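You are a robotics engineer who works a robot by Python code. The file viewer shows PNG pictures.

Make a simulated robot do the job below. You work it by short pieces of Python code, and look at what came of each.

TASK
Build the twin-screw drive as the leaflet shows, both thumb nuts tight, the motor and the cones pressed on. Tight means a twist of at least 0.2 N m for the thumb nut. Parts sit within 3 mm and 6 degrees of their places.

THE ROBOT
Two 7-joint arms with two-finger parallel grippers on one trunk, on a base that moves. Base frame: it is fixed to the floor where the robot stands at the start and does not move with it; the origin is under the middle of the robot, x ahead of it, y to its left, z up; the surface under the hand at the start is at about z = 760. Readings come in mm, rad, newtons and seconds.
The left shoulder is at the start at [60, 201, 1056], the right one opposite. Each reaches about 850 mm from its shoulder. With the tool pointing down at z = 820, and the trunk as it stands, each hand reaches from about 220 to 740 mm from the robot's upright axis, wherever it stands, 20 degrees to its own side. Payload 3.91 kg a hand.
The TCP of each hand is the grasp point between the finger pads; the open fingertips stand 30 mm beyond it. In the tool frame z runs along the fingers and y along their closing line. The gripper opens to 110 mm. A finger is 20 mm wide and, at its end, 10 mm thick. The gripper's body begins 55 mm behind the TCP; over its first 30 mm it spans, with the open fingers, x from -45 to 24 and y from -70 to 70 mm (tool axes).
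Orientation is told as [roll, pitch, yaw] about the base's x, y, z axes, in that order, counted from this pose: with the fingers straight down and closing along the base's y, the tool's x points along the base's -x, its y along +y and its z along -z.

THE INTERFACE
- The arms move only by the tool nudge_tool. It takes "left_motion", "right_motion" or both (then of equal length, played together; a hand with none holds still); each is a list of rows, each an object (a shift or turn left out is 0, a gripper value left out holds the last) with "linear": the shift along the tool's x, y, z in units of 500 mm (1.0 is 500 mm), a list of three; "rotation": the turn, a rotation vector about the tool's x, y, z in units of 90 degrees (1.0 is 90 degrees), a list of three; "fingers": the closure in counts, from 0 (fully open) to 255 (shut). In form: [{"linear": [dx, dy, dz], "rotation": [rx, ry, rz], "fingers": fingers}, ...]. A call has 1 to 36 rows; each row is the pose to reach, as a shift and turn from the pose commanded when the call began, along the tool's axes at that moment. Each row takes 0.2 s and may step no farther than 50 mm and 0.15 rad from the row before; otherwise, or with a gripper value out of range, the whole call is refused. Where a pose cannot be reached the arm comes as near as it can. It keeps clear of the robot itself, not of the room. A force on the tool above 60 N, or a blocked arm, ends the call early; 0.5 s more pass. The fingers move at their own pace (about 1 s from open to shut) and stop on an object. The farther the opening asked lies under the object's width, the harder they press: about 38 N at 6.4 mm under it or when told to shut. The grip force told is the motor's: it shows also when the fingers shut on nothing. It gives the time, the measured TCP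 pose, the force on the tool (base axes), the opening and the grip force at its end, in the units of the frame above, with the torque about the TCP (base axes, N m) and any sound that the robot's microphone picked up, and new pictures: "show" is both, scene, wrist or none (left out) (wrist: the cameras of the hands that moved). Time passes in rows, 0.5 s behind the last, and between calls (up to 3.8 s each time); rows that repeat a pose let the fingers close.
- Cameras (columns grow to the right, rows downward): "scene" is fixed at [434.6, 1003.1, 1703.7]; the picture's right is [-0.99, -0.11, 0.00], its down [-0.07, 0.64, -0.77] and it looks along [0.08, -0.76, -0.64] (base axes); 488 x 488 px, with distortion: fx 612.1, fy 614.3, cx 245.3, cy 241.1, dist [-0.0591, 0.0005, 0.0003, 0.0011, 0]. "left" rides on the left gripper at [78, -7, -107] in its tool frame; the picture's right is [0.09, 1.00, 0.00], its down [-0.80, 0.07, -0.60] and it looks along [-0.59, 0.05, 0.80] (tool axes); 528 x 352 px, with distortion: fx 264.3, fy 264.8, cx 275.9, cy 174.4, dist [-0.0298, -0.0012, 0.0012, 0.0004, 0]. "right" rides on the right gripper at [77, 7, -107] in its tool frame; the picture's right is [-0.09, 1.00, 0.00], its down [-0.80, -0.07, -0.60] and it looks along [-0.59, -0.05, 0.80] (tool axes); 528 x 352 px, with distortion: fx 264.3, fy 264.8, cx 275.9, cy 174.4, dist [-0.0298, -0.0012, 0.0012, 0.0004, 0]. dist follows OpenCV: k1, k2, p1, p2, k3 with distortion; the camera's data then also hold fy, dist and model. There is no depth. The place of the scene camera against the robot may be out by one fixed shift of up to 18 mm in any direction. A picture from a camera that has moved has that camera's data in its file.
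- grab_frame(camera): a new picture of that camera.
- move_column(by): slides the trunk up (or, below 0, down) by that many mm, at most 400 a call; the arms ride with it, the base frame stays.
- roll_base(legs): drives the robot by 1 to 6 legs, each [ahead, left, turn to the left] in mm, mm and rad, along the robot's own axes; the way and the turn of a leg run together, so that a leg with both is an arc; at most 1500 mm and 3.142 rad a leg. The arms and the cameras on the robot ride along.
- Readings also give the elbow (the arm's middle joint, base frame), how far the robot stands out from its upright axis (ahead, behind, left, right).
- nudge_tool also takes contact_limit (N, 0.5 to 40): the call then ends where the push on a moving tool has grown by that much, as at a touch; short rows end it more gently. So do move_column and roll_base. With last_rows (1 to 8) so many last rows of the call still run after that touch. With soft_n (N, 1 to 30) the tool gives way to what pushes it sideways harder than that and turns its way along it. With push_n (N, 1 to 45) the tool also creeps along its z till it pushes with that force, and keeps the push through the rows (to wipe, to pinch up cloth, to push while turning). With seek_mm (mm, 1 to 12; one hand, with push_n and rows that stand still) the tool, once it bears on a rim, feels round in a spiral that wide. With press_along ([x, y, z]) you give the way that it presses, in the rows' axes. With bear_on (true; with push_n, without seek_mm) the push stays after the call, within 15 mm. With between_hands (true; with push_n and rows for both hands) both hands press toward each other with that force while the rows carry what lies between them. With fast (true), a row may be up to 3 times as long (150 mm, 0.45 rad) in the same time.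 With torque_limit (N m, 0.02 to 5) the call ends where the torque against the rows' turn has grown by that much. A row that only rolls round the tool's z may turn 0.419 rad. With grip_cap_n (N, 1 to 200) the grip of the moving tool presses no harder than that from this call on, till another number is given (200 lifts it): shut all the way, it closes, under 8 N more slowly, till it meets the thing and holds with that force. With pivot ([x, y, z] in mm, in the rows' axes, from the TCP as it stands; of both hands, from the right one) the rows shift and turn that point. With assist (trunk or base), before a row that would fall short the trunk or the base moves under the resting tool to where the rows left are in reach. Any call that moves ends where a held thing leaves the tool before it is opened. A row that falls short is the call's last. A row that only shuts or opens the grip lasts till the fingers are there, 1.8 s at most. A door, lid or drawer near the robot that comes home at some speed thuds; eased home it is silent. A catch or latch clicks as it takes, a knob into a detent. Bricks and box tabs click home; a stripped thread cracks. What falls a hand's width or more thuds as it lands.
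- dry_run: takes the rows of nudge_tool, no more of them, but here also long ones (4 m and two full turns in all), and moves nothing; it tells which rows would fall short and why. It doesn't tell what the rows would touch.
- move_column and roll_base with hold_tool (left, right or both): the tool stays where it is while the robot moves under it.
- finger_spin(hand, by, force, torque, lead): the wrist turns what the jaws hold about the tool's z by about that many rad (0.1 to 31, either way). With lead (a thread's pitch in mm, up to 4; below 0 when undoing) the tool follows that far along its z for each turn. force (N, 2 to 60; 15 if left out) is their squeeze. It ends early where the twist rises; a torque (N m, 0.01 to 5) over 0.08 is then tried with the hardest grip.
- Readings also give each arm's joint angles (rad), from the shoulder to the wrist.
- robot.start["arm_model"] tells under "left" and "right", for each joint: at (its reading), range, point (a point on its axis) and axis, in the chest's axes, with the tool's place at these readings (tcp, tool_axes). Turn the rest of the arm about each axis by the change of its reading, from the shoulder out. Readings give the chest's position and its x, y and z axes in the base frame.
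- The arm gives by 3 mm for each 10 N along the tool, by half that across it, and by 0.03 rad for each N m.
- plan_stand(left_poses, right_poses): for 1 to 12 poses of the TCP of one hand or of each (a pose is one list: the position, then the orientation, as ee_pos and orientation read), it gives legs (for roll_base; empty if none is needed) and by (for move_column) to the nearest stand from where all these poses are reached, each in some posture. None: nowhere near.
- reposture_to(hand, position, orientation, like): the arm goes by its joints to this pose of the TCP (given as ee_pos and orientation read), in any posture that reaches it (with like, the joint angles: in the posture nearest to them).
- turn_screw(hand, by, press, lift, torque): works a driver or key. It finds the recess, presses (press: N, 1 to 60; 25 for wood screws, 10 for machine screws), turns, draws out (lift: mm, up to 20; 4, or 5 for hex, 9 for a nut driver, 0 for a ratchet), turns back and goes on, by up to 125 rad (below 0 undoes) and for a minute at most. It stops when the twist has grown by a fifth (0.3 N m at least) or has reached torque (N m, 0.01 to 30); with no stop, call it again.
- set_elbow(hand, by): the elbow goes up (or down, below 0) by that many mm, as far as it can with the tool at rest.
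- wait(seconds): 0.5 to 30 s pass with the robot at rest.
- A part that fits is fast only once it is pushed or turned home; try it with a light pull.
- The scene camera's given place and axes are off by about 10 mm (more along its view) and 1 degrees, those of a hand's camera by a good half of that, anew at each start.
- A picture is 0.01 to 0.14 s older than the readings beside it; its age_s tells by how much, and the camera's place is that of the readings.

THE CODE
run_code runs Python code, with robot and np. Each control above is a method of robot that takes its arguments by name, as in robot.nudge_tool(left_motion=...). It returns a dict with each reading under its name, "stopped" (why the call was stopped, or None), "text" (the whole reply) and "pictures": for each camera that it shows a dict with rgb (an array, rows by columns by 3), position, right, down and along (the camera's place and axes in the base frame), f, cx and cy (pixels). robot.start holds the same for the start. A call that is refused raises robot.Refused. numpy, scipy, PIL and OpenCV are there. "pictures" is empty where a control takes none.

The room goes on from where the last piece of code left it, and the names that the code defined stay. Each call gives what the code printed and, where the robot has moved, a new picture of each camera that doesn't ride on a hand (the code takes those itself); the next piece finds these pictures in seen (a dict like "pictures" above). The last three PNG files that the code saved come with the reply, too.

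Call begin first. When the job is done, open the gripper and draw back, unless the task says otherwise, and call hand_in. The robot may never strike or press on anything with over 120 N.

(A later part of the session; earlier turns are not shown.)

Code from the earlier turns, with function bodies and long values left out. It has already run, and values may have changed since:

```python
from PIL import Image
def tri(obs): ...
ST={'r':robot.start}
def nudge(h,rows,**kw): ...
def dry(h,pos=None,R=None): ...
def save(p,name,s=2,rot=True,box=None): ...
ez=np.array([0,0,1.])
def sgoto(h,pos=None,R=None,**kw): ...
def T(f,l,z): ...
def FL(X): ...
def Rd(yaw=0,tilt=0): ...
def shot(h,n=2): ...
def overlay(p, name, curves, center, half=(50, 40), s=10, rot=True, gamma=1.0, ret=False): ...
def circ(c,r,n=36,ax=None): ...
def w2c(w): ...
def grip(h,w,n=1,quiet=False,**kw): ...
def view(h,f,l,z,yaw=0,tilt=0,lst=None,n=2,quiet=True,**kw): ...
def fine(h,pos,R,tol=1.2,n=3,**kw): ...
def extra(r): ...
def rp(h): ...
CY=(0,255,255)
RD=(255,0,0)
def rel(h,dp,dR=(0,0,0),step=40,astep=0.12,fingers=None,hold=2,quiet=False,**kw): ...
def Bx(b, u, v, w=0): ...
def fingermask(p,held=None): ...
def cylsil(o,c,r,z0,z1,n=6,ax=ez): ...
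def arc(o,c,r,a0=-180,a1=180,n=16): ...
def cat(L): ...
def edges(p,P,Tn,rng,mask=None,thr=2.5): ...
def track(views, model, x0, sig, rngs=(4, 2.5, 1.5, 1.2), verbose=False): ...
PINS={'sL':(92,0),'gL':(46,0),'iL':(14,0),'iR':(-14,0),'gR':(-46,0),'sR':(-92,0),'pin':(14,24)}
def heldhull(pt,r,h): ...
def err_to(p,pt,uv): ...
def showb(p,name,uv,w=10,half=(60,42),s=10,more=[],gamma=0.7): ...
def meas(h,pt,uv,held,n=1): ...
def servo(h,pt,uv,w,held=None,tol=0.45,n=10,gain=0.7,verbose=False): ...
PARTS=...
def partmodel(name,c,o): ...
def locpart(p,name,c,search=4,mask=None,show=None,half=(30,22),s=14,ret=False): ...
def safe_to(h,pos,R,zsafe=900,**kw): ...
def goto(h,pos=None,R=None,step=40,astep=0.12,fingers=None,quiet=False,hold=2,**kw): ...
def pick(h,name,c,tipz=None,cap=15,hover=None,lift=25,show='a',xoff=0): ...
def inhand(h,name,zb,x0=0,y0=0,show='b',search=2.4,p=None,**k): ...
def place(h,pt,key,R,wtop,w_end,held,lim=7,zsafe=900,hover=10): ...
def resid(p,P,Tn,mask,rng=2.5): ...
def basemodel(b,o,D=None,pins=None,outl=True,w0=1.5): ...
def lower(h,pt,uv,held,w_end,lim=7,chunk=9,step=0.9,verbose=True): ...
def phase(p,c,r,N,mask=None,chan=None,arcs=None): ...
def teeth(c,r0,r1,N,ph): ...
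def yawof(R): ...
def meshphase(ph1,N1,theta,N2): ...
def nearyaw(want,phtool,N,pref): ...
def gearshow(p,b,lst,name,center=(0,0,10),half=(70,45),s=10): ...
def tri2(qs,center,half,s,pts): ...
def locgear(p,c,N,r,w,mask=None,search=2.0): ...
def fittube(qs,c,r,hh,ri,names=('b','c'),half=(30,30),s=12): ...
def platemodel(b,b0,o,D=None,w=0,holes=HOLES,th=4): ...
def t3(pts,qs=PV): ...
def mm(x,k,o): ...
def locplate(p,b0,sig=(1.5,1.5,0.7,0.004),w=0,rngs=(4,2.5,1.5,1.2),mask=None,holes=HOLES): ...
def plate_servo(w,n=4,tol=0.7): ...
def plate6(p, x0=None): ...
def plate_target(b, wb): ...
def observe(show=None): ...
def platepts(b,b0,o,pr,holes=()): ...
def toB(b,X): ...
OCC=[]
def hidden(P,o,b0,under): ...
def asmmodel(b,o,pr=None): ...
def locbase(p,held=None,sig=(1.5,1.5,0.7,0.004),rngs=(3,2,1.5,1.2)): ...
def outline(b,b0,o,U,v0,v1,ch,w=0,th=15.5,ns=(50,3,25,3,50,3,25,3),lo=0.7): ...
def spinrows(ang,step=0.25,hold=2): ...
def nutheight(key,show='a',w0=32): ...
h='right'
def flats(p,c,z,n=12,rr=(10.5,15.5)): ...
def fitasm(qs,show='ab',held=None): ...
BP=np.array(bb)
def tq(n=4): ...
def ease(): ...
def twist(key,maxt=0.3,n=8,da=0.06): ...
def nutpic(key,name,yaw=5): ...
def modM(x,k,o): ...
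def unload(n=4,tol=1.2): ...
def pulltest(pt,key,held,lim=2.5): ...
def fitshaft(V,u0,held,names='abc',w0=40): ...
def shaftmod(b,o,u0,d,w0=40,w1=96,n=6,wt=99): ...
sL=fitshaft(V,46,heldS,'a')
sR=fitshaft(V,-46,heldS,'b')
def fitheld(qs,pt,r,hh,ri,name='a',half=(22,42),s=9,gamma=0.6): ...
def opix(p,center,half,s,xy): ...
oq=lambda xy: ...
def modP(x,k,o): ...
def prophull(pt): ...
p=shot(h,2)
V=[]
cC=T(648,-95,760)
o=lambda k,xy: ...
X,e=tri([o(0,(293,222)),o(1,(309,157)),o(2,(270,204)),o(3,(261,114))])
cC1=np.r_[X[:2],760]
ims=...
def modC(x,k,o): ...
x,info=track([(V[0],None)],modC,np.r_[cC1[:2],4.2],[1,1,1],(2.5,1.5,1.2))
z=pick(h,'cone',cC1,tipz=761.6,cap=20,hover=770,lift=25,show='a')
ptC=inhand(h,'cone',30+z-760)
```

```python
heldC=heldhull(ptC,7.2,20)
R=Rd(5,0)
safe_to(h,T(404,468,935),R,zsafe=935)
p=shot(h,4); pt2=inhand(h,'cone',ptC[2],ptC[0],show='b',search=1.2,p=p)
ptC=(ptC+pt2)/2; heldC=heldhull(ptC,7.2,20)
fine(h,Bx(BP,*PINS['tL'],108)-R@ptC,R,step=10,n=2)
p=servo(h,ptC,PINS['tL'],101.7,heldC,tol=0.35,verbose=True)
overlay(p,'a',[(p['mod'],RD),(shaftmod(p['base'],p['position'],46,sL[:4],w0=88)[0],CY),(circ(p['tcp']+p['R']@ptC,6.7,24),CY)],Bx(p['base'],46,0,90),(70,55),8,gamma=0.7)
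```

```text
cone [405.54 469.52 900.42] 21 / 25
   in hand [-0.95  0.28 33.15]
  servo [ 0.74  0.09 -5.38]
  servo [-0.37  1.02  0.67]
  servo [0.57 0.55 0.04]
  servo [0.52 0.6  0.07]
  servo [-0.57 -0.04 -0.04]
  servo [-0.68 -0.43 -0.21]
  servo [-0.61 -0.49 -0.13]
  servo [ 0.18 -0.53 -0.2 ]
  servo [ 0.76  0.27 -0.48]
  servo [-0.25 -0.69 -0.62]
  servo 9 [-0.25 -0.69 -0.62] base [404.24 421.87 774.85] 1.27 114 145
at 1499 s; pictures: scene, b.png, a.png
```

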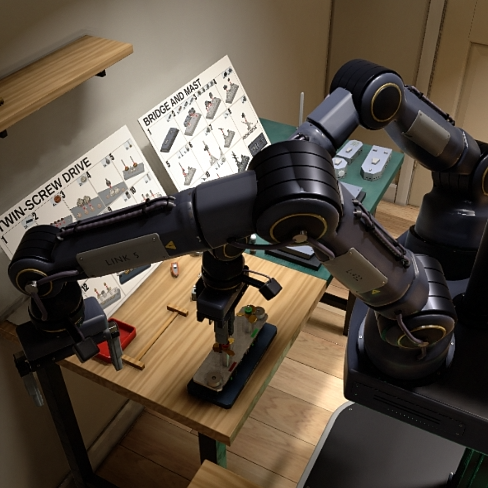

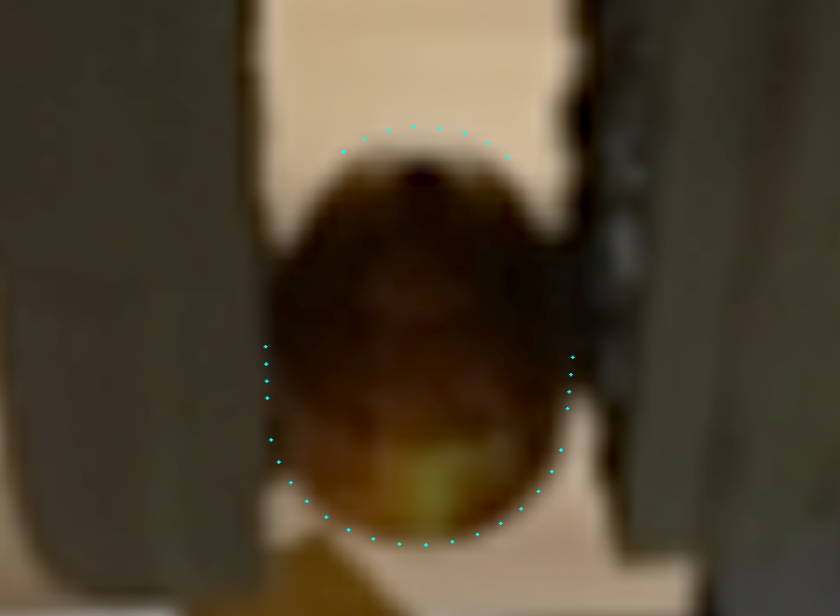

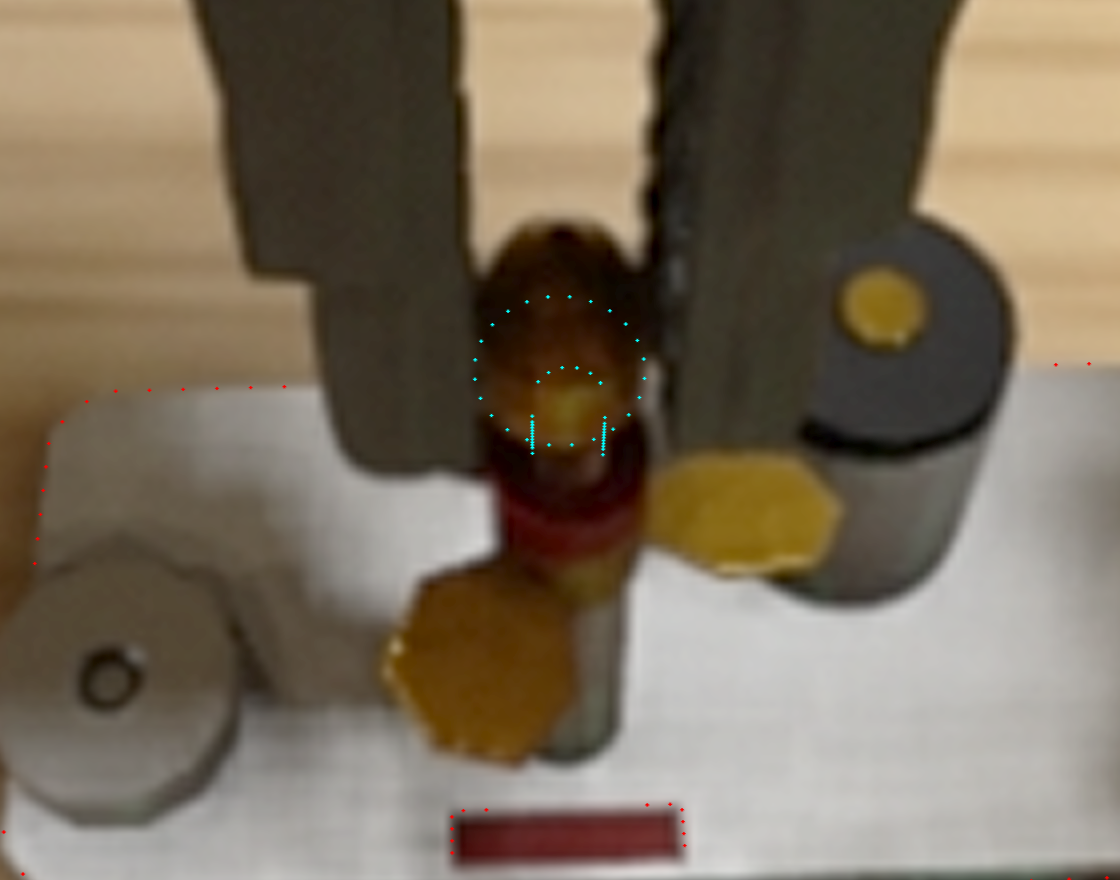

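```python
p=servo(h,ptC,PINS['tL'],101.7,heldC,tol=0.38,n=14,gain=0.6)
e=FL(err_to(p,ptC,PINS['tL']))
if np.linalg.norm(e[:2])<0.5:
    for i in range(2):
        r=nudge(h,[{}]*8,push_n=3); rp(h)
        cur,p=meas(h,ptC,PINS['tL'],heldC,2); print(cur)
overlay(p,'a',[(p['mod'],RD),(circ(p['tcp']+p['R']@ptC,6.7,24),CY)],Bx(p['base'],46,0,90),(70,55),8,gamma=0.6)
```

```text
servo 2 [-0.18 -0.23  0.2 ] base [404.7  422.94 775.23] 1.37 117 142
right t 1501.9 fl [402.23 468.94 899.8 ] rpy [ 0.17 -0.29  4.61] Fm [-0.04  0.02 -0.11] T [-0.01 -0.01 -0.01] w 13.2 gf 18.3 
[ 0.32  0.27 91.91]
right t 1503.8 fl [402.44 468.7  899.8 ] rpy [ 0.29 -0.29  4.61] Fm [-0.31 -0.14  2.95] T [0.02 0.05 0.01] w 13.2 gf 18.4 heard: snap
[ 0.48  0.11 91.88]
at 1504 s; pictures: scene, a.png
```

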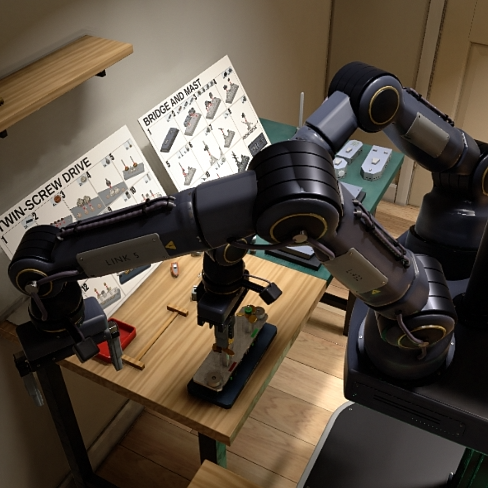

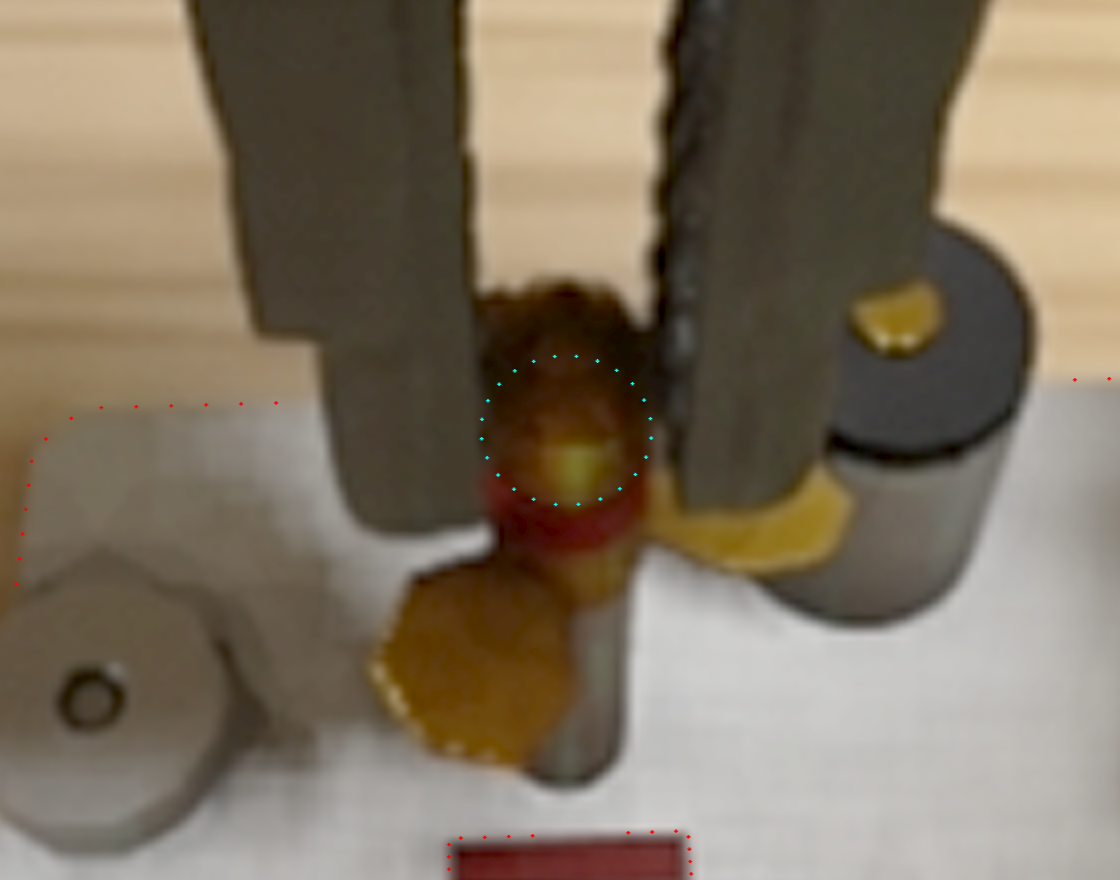

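```python
grip(h,0,grip_cap_n=200)
for f in (9,16):
    r=nudge(h,[{}]*8,push_n=f); rp(h)
    cur,p=meas(h,ptC,PINS['tL'],heldC,2); print(cur)
pt2=inhand(h,'cone',ptC[2],ptC[0],show='b',search=1.2)
unload()
overlay(p,'a',[(p['mod'],RD),(circ(p['tcp']+p['R']@ptC,6.7,24),CY)],Bx(p['base'],46,0,90),(70,55),8,gamma=0.6)
```

```text
right t 1504.3 fl [401.86 468.79 900.  ] rpy [ 0.17 -0.29  4.61] Fm [0.31 0.19 2.53] T [ 0.   -0.03 -0.02] w 12.7 gf 37.7 
right t 1506.1 fl [402.59 468.87 900.  ] rpy [ 0.29 -0.17  4.55] Fm [-0.73 -0.16  8.22] T [-0.03  0.04  0.02] w 12.7 gf 37.6 
[ 0.56  0.28 92.05]
right t 1507.9 fl [402.21 469.26 899.9 ] rpy [ 0.29 -0.29  4.55] Fm [-0.54 -0.99 15.15] T [-0.07  0.05  0.02] w 12.7 gf 38.6 
[ 0.51  0.43 92.08]
   cone [402.25 468.16 865.51] 15 / 23
   in hand [-0.69 -0.31 33.15]
  F [0.81 0.82 2.44]
at 1512 s; pictures: scene, b.png, a.png
```

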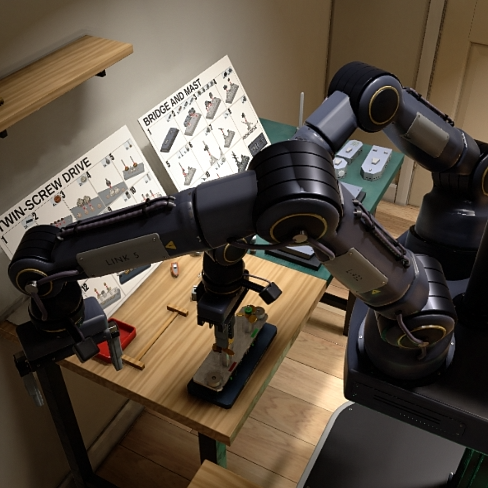

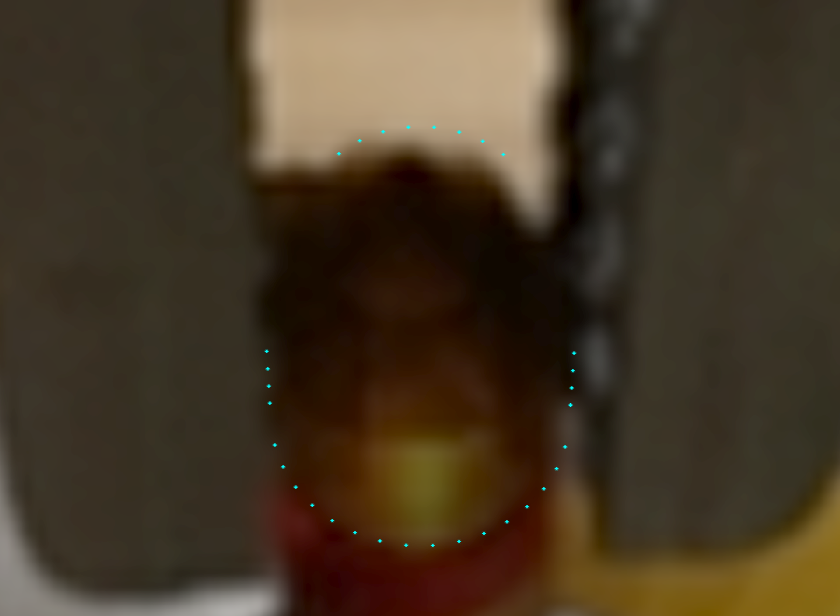

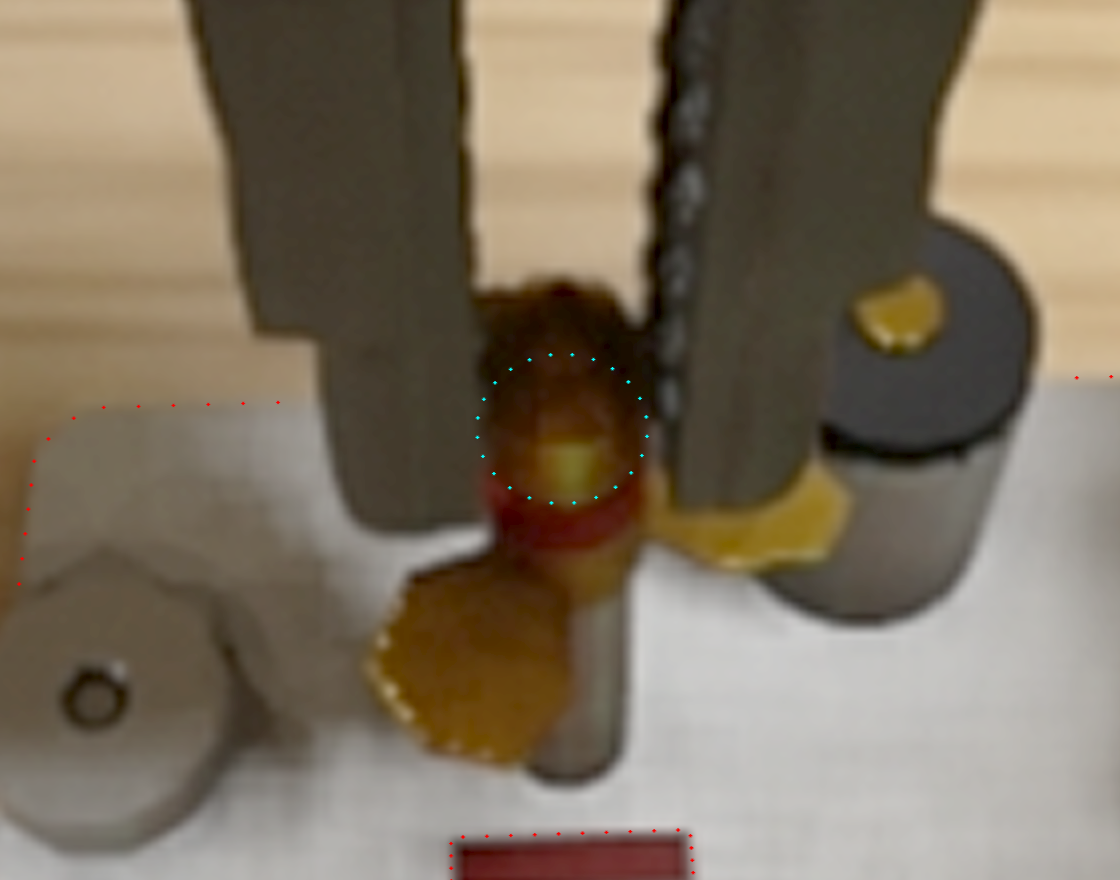

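```python
def pulltest(pt,key,held,lim=2.0,maxd=3.2):
    c0,_=meas(h,pt,PINS[key],held,2)
    for i in range(9):
        r=rel(h,[0,0,0.5],quiet=True,hold=3); F=FL(r[h+'_mean force']); c,p=meas(h,pt,PINS[key],held,1)
        print('  pull',F,c-c0,extra(r))
        if F[2]<-lim or c[2]-c0[2]>maxd: break
    return p
p=pulltest(ptC,'tL',heldC)
overlay(p,'a',[(p['mod'],RD),(circ(p['tcp']+p['R']@ptC,6.7,24),CY)],Bx(p['base'],46,0,90),(70,55),8,gamma=0.6)
r=nudge(h,[{}]*8,push_n=6); rp(h); print(meas(h,ptC,PINS['tL'],heldC,2)[0])
```

```text
pull [-0.16  0.24  0.37] [-0.02  0.54  0.03] 
  pull [ 0.07  0.33 -0.61] [-0.45 -0.05  0.01] 
  pull [-0.43  1.19 -2.15] [-0.05  0.01  0.38] 
right t 1516.7 fl [402.41 467.72 899.5 ] rpy [ 0.29 -0.17  4.61] Fm [-0.92 -0.08  5.35] T [ 0.06  0.02 -0.01] w 12.7 gf 38.1 
[ 0.8   0.13 92.05]
at 1517 s; pictures: scene, a.png
```

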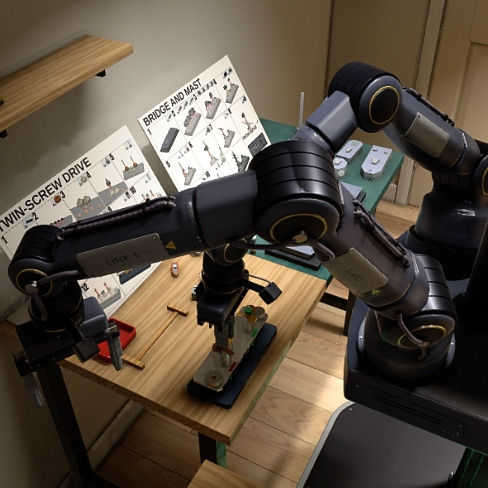

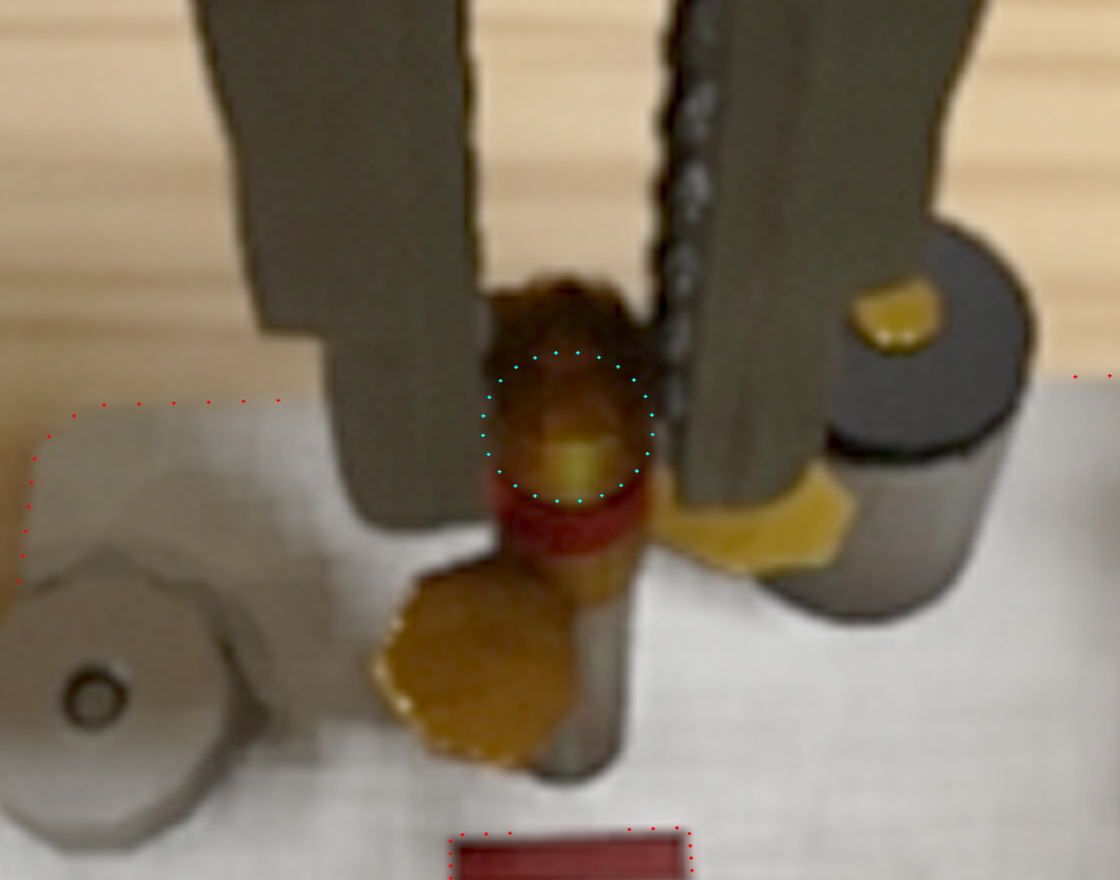

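```python
unload(3)
grip(h,26,n=2)
r=rel(h,[0,0,55],step=10,contact_limit=4,quiet=True)
OCC.append((46,0,7,80,108))
goto(h,T(480,300,955),Rd(0,0),step=25,quiet=True,fingers=w2c(28))
view(h,640,-48,900,0,0,None,1)
p=view(h,657,-48,835,0,0,None,3)
cC2=locpart(p,'cone',T(661,-47,760),5,mask=fingermask(p),show='c')
print(dry(h,np.r_[cC2[:2],790],Rd(0,0)))
z=pick(h,'cone',cC2,tipz=761.3,cap=20,hover=770,lift=25,show='a')
ptC=inhand(h,'cone',30+z-760)
```

```text
F [ 0.18 -0.09  3.32]
right t 1521.1 fl [402.3  466.92 898.6 ] rpy [ 0.23 -0.29  4.61] Fm [-0.01  0.09  0.82] T [-0.01 -0.02  0.01] w 25.5 gf 0.1 
   cone [659.43 -46.52 760.  ] 32 / 32
every row is in reach
   cone [660.4  -48.33 760.  ] 32 / 32
   cone [658.02 -47.27 760.  ] 30 / 32
   cone [659.02 -47.92 760.  ] 25 / 31
   off [-0.02 -0.42  0.  ]
right t 1537.2 fl [659.   -48.82 791.7 ] rpy [0.06 0.17 0.2 ] Fm [-0.07  0.01 -0.01] T [-0.03 -0.01 -0.01] w 12.6 gf 18.6 
   tip z 760.6414017426827 759.9881315709757 761.7
right t 1538.7 fl [659.57 -48.37 816.  ] rpy [0.06 0.17 0.2 ] Fm [-0.68 -0.07 -0.05] T [0.02 0.01 0.  ] w 12.6 gf 18.1 
   cone [661.04 -47.75 785.48] 25 / 29
   in hand [-0.53  0.08 30.54]
at 1539 s; pictures: scene, c.png, a.png, b.png
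```

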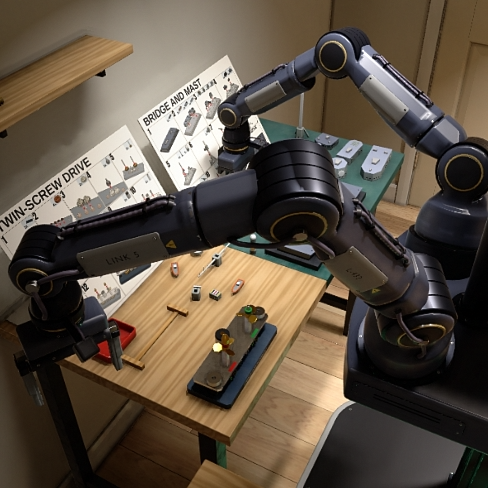

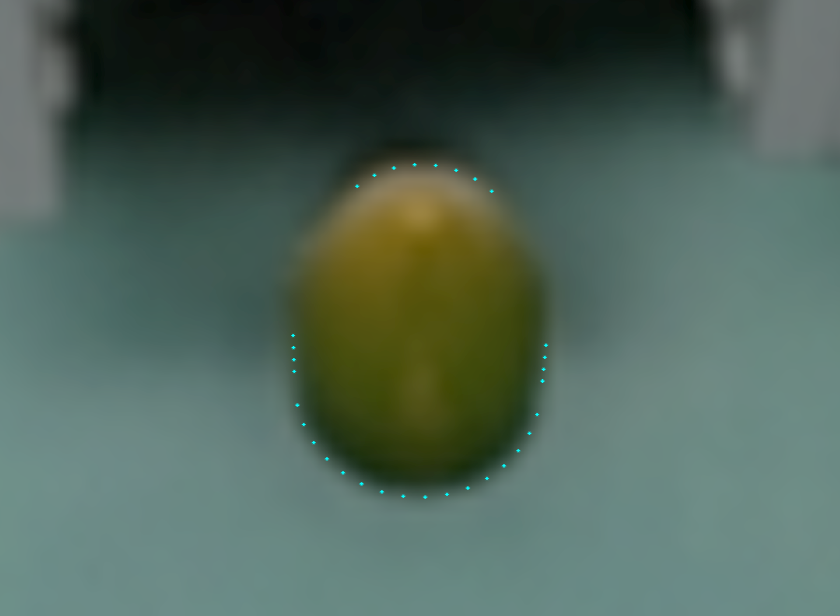

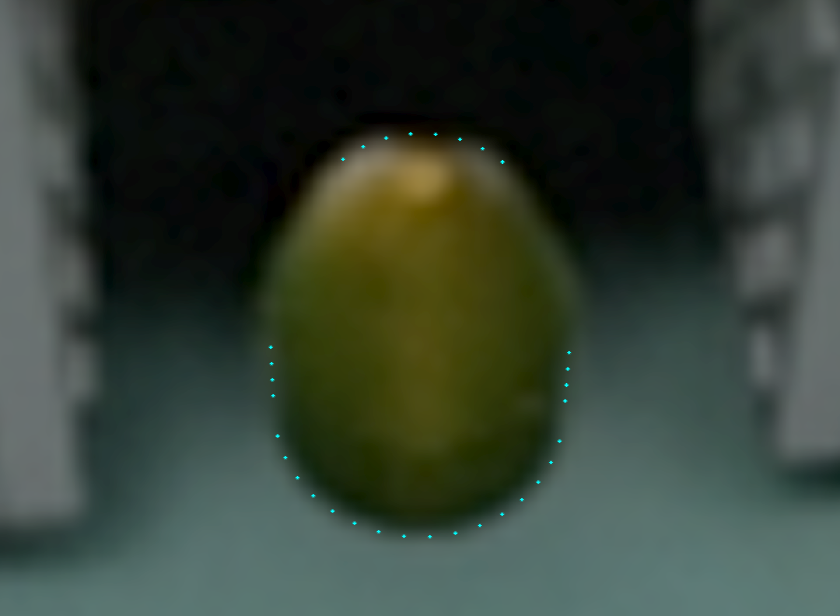

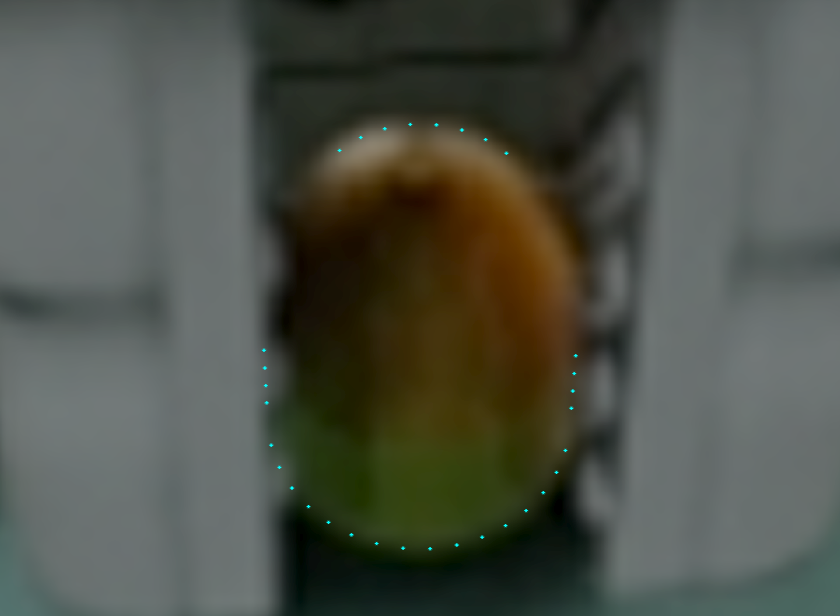

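```python
ptC=inhand(h,'cone',31.2,-0.8,show=None,search=1.2); heldC=heldhull(ptC,7.2,20)
R=Rd(5,0)
safe_to(h,T(405,376,935),R,zsafe=935)
p=shot(h,4); pt2=inhand(h,'cone',ptC[2],ptC[0],show='b',search=1.2,p=p)
ptC=(ptC+pt2)/2; heldC=heldhull(ptC,7.2,20)
fine(h,Bx(BP,*PINS['tR'],108)-R@ptC,R,step=10,n=2)
p=servo(h,ptC,PINS['tR'],101.9,heldC,tol=0.38,n=16,gain=0.6)
overlay(p,'c',[(p['mod'],RD),(shaftmod(p['base'],p['position'],-46,sR[:4],w0=88)[0],CY),(circ(p['tcp']+p['R']@ptC,6.7,24),CY)],Bx(p['base'],-46,0,90),(70,55),8,gamma=0.7)
e=FL(err_to(p,ptC,PINS['tR']))
if np.linalg.norm(e[:2])<0.5:
    for i in range(2):
        r=nudge(h,[{}]*8,push_n=3); rp(h)
        cur,p=meas(h,ptC,PINS['tR'],heldC,2); print(cur)
overlay(p,'a',[(p['mod'],RD),(circ(p['tcp']+p['R']@ptC,6.7,24),CY)],Bx(p['base'],-46,0,90),(70,55),8,gamma=0.6)
```

```text
cone [661.44 -47.79 784.82] 25 / 30
   in hand [-0.94  0.04 31.2 ]
   cone [405.91 375.95 902.82] 15 / 21
   in hand [-1.06  0.05 31.2 ]
  servo 5 [-0.15  0.21 -0.55] base [404.02 422.24 775.14] 1.53 107 136
right t 1551.7 fl [404.89 375.63 899.  ] rpy [ 0.46 -0.23  4.61] Fm [-0.04  0.03 -0.18] T [ 0.03  0.01 -0.01] w 12.6 gf 18.1 
[-0.16 -0.29 93.61]
right t 1553.5 fl [404.75 376.22 897.7 ] rpy [ 0.57 -0.11  4.61] Fm [-0.74 -0.14  1.95] T [-0.01  0.05  0.03] w 12.6 gf 18.2 heard: snap
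[ 0.25  0.17 91.85]
at 1554 s; pictures: scene, b.png, c.png, a.png
```

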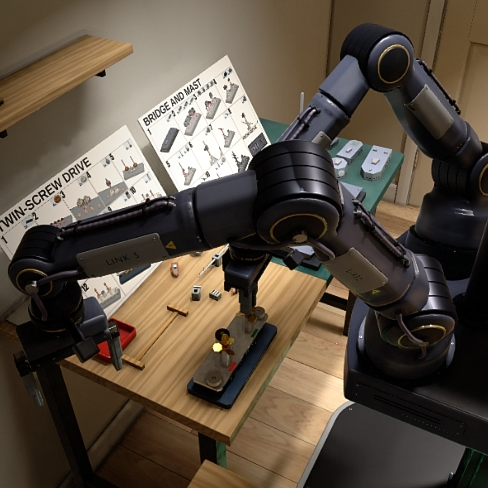

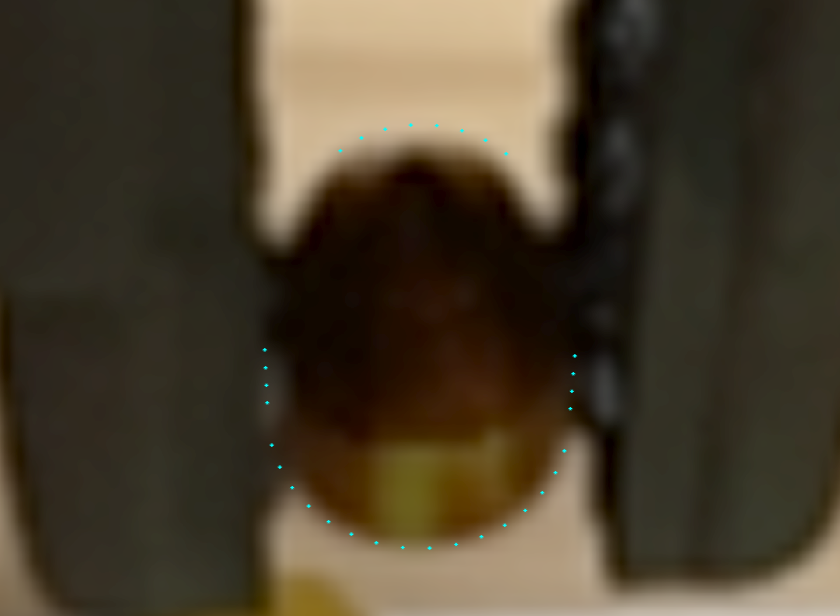

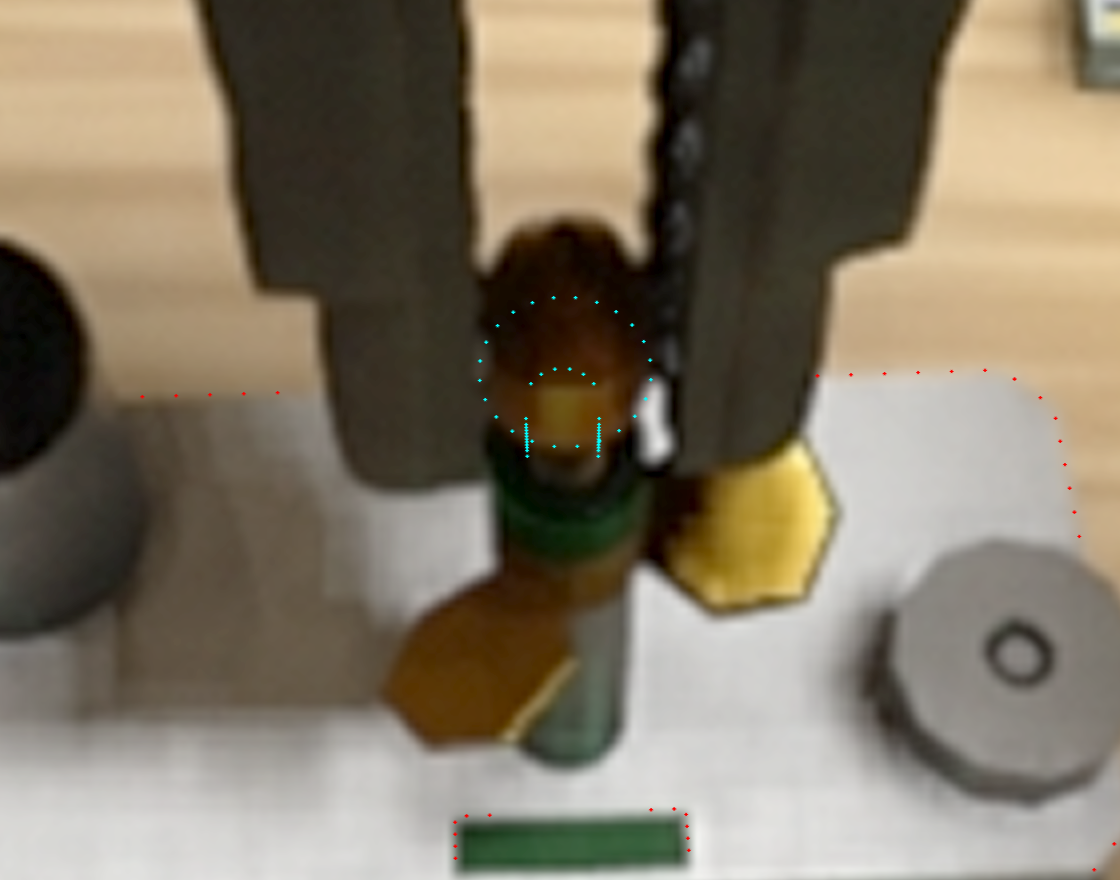

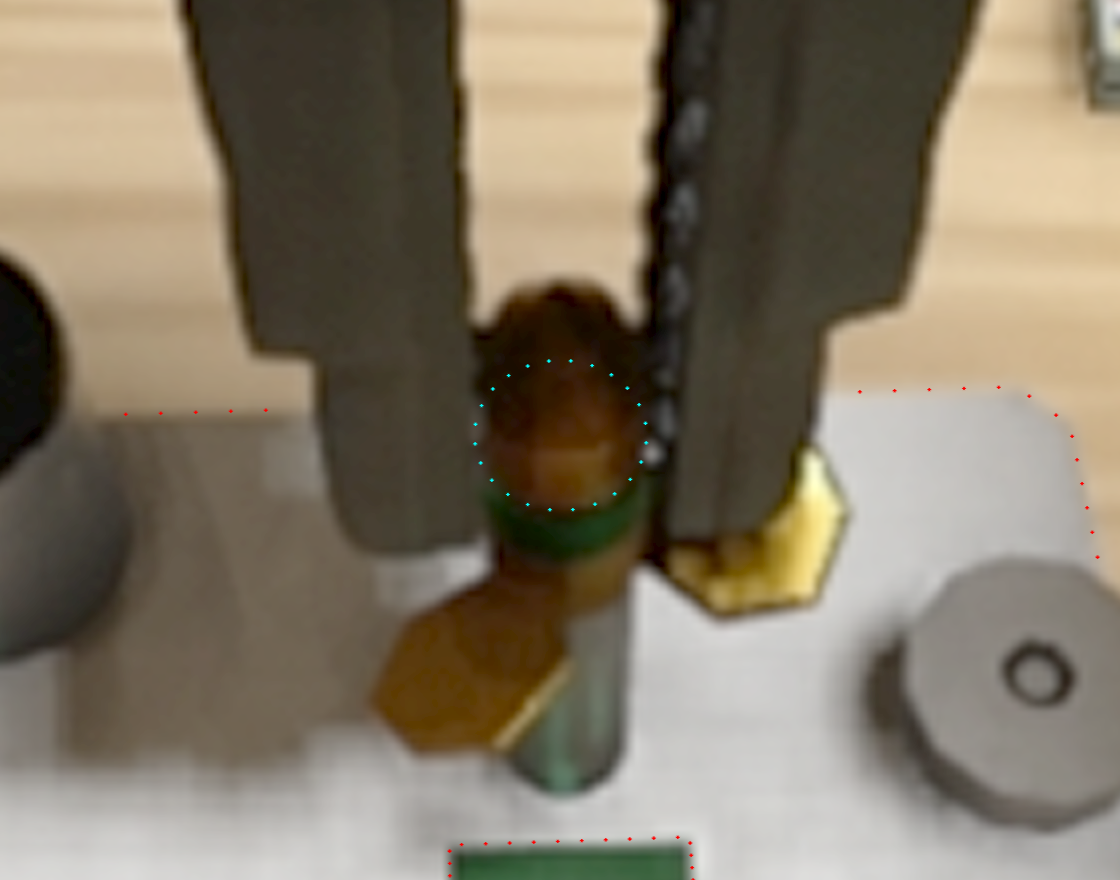

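```python
grip(h,0,grip_cap_n=200)
for f in (9,16):
    r=nudge(h,[{}]*8,push_n=f); rp(h)
    cur,p=meas(h,ptC,PINS['tR'],heldC,2); print(cur)
unload()
p=pulltest(ptC,'tR',heldC)
r=nudge(h,[{}]*8,push_n=6); rp(h); cur,p=meas(h,ptC,PINS['tR'],heldC,2); print(cur)
overlay(p,'a',[(p['mod'],RD),(circ(p['tcp']+p['R']@ptC,6.7,24),CY)],Bx(p['base'],-46,0,90),(70,55),8,gamma=0.6)
```

```text
right t 1554.2 fl [405.29 376.22 897.7 ] rpy [0.46 0.   4.78] Fm [-0.98 -0.38  3.63] T [-0.02  0.05  0.02] w 12.4 gf 38.5 
right t 1556.0 fl [404.9  376.39 897.6 ] rpy [ 0.4  -0.17  4.72] Fm [-0.4  -1.    8.11] T [-0.04  0.04 -0.03] w 12.4 gf 37.9 
[ 0.68  0.26 91.66]
right t 1557.8 fl [405.18 376.5  897.5 ] rpy [ 0.4  -0.11  4.72] Fm [-1.07 -1.21 14.88] T [-0.14  0.06  0.02] w 12.4 gf 38.2 
[ 0.93  0.35 91.63]
  F [-1.32  0.46  3.68]
  pull [0.11 0.71 1.71] [ 0.07 -0.21 -0.13] 
  pull [ 0.52  0.18 -0.92] [-0.41 -0.24 -0.31] 
  pull [ 0.12  0.26 -1.03] [ 0.05 -0.49 -0.34] 
  pull [-0.07  0.7  -0.71] [ 0.12 -0.51 -0.36] 
  pull [ 0.53  0.78 -2.52] [-0.58 -0.35  0.27] 
right t 1568.2 fl [405.19 376.73 896.7 ] rpy [ 0.23 -0.17  4.55] Fm [-0.31 -0.51  5.23] T [-0.07  0.04 -0.01] w 12.4 gf 38.3 
[ 0.66  0.16 91.63]
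at 1568 s; pictures: scene, a.png
```

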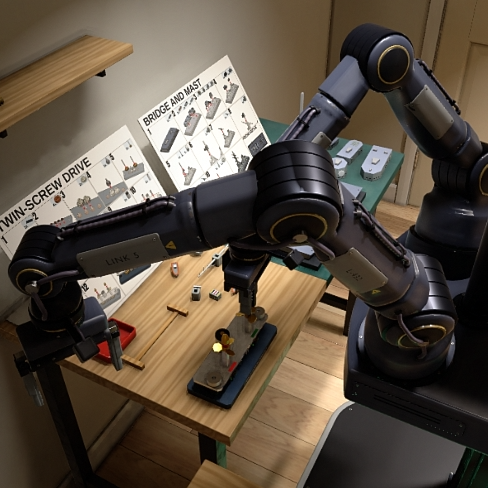

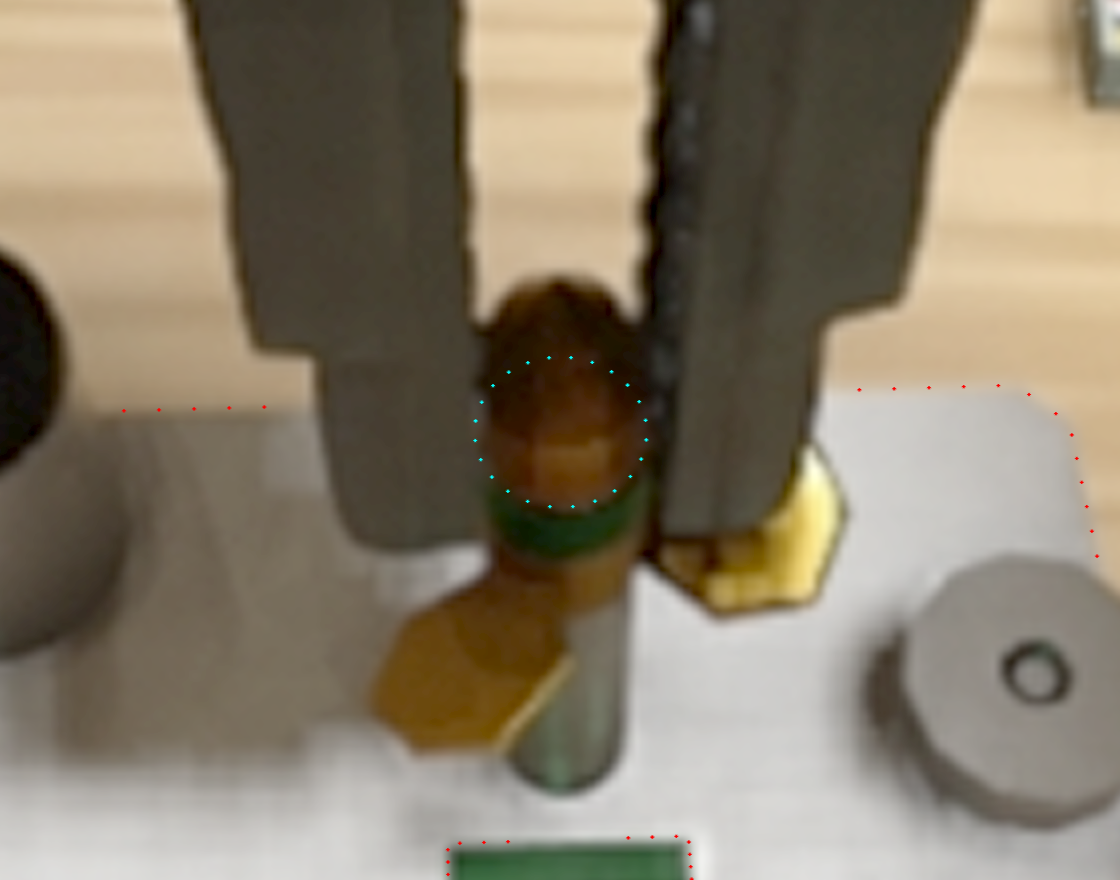

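```python
unload(3)
grip(h,26,n=2)
r=rel(h,[0,0,70],step=10,contact_limit=4,quiet=True)
OCC.append((-46,0,7,80,108))
grip(h,110,n=2,quiet=True)
pT=view(h,455,422,965,0,0,None,4)
overlay(pT,'a',[],Bx(BP,0,0,50),(140,80),5,gamma=0.75)
for f,z,t in [(320,900,40),(320,870,40),(320,850,45),(320,830,50)]:
    print(f,z,t,dry(h,T(f,420,z),Rd(0,t))[:200])
print([ (k,v) for k,v in ST['r'].items() if 'stand' in k or 'out' in k])
```

```text
F [ 0.47 -0.38  3.1 ]
right t 1572.2 fl [403.58 376.18 896.3 ] rpy [ 0.17 -0.06  4.67] Fm [0.16 0.17 0.91] T [-0.02 -0.01  0.02] w 25.5 gf 0.0 
320 900 40 right hand would fall short: row 4 (row 4: the arm would meet the robot's body; short by 34.0 mm and 0.157 rad; the last pose is in reach with the trunk moved by -250.0 mm; with assist the robot looks
320 870 40 right hand would fall short: row 4 (row 4: the arm would meet the robot's body; short by 38.0 mm and 0.157 rad; the last pose is in reach with the trunk moved by -300.0 mm; with assist the robot looks
320 850 45 right hand would fall short: row 4 (row 4: the arm would meet the other arm; short by 33.0 mm and 0.157 rad; the last pose is in reach with the trunk moved by -350.0 mm; with assist the robot looks fo
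320 830 50 right hand would fall short: row 4, 5 (row 4: the arm would meet the other arm; short by 26.0 mm and 0.122 rad; the last pose is in reach with the trunk moved by -350.0 mm; with assist the robot looks
[("right joints allow a turn about the tool's z of", [2.618, -4.363]), ('stands out', [501.0, 287.0, 571.0, 296.0])]
at 1578 s; pictures: scene, a.png
```

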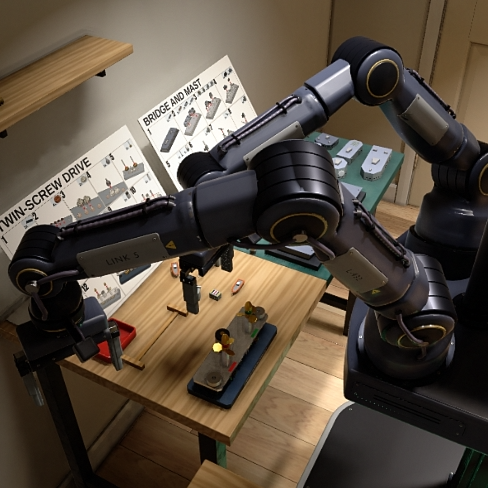

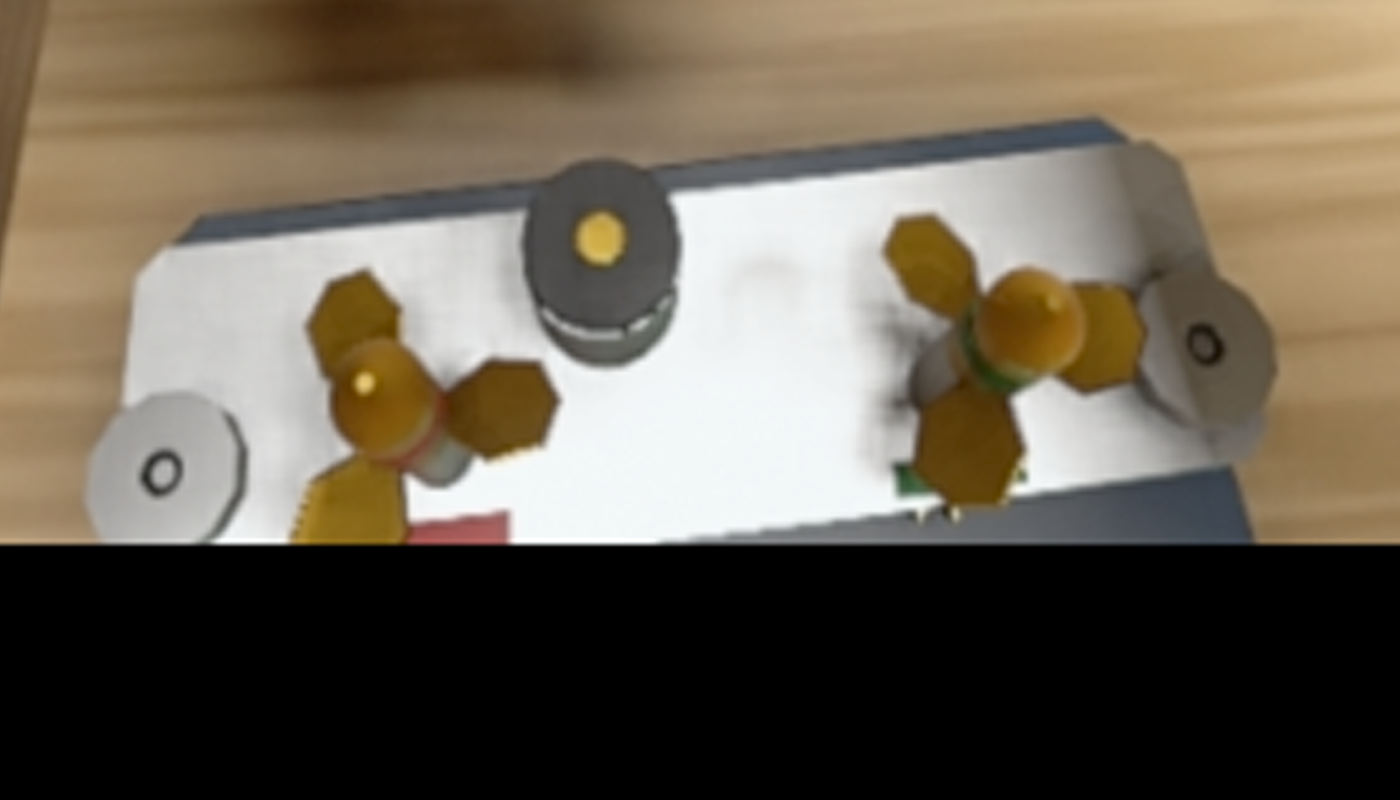

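```python
view(h,420,260,960,60,10,None,1)
q1=view(h,370,275,895,62,44,None,4)
if q1 is not None:
    overlay(q1,'a',[],Bx(BP,0,0,55),(110,90),6,gamma=0.6); print(FL(q1['position']))
q2=view(h,400,262,850,78,44,None,4)
if q2 is not None:
    overlay(q2,'b',[],Bx(BP,-20,0,50),(110,90),6,gamma=0.55); print(FL(q2['position']))
```

```text
[299.62 158.56 917.79]
[366.54 129.83 873.35]
at 1584 s; pictures: scene, a.png, b.png
```

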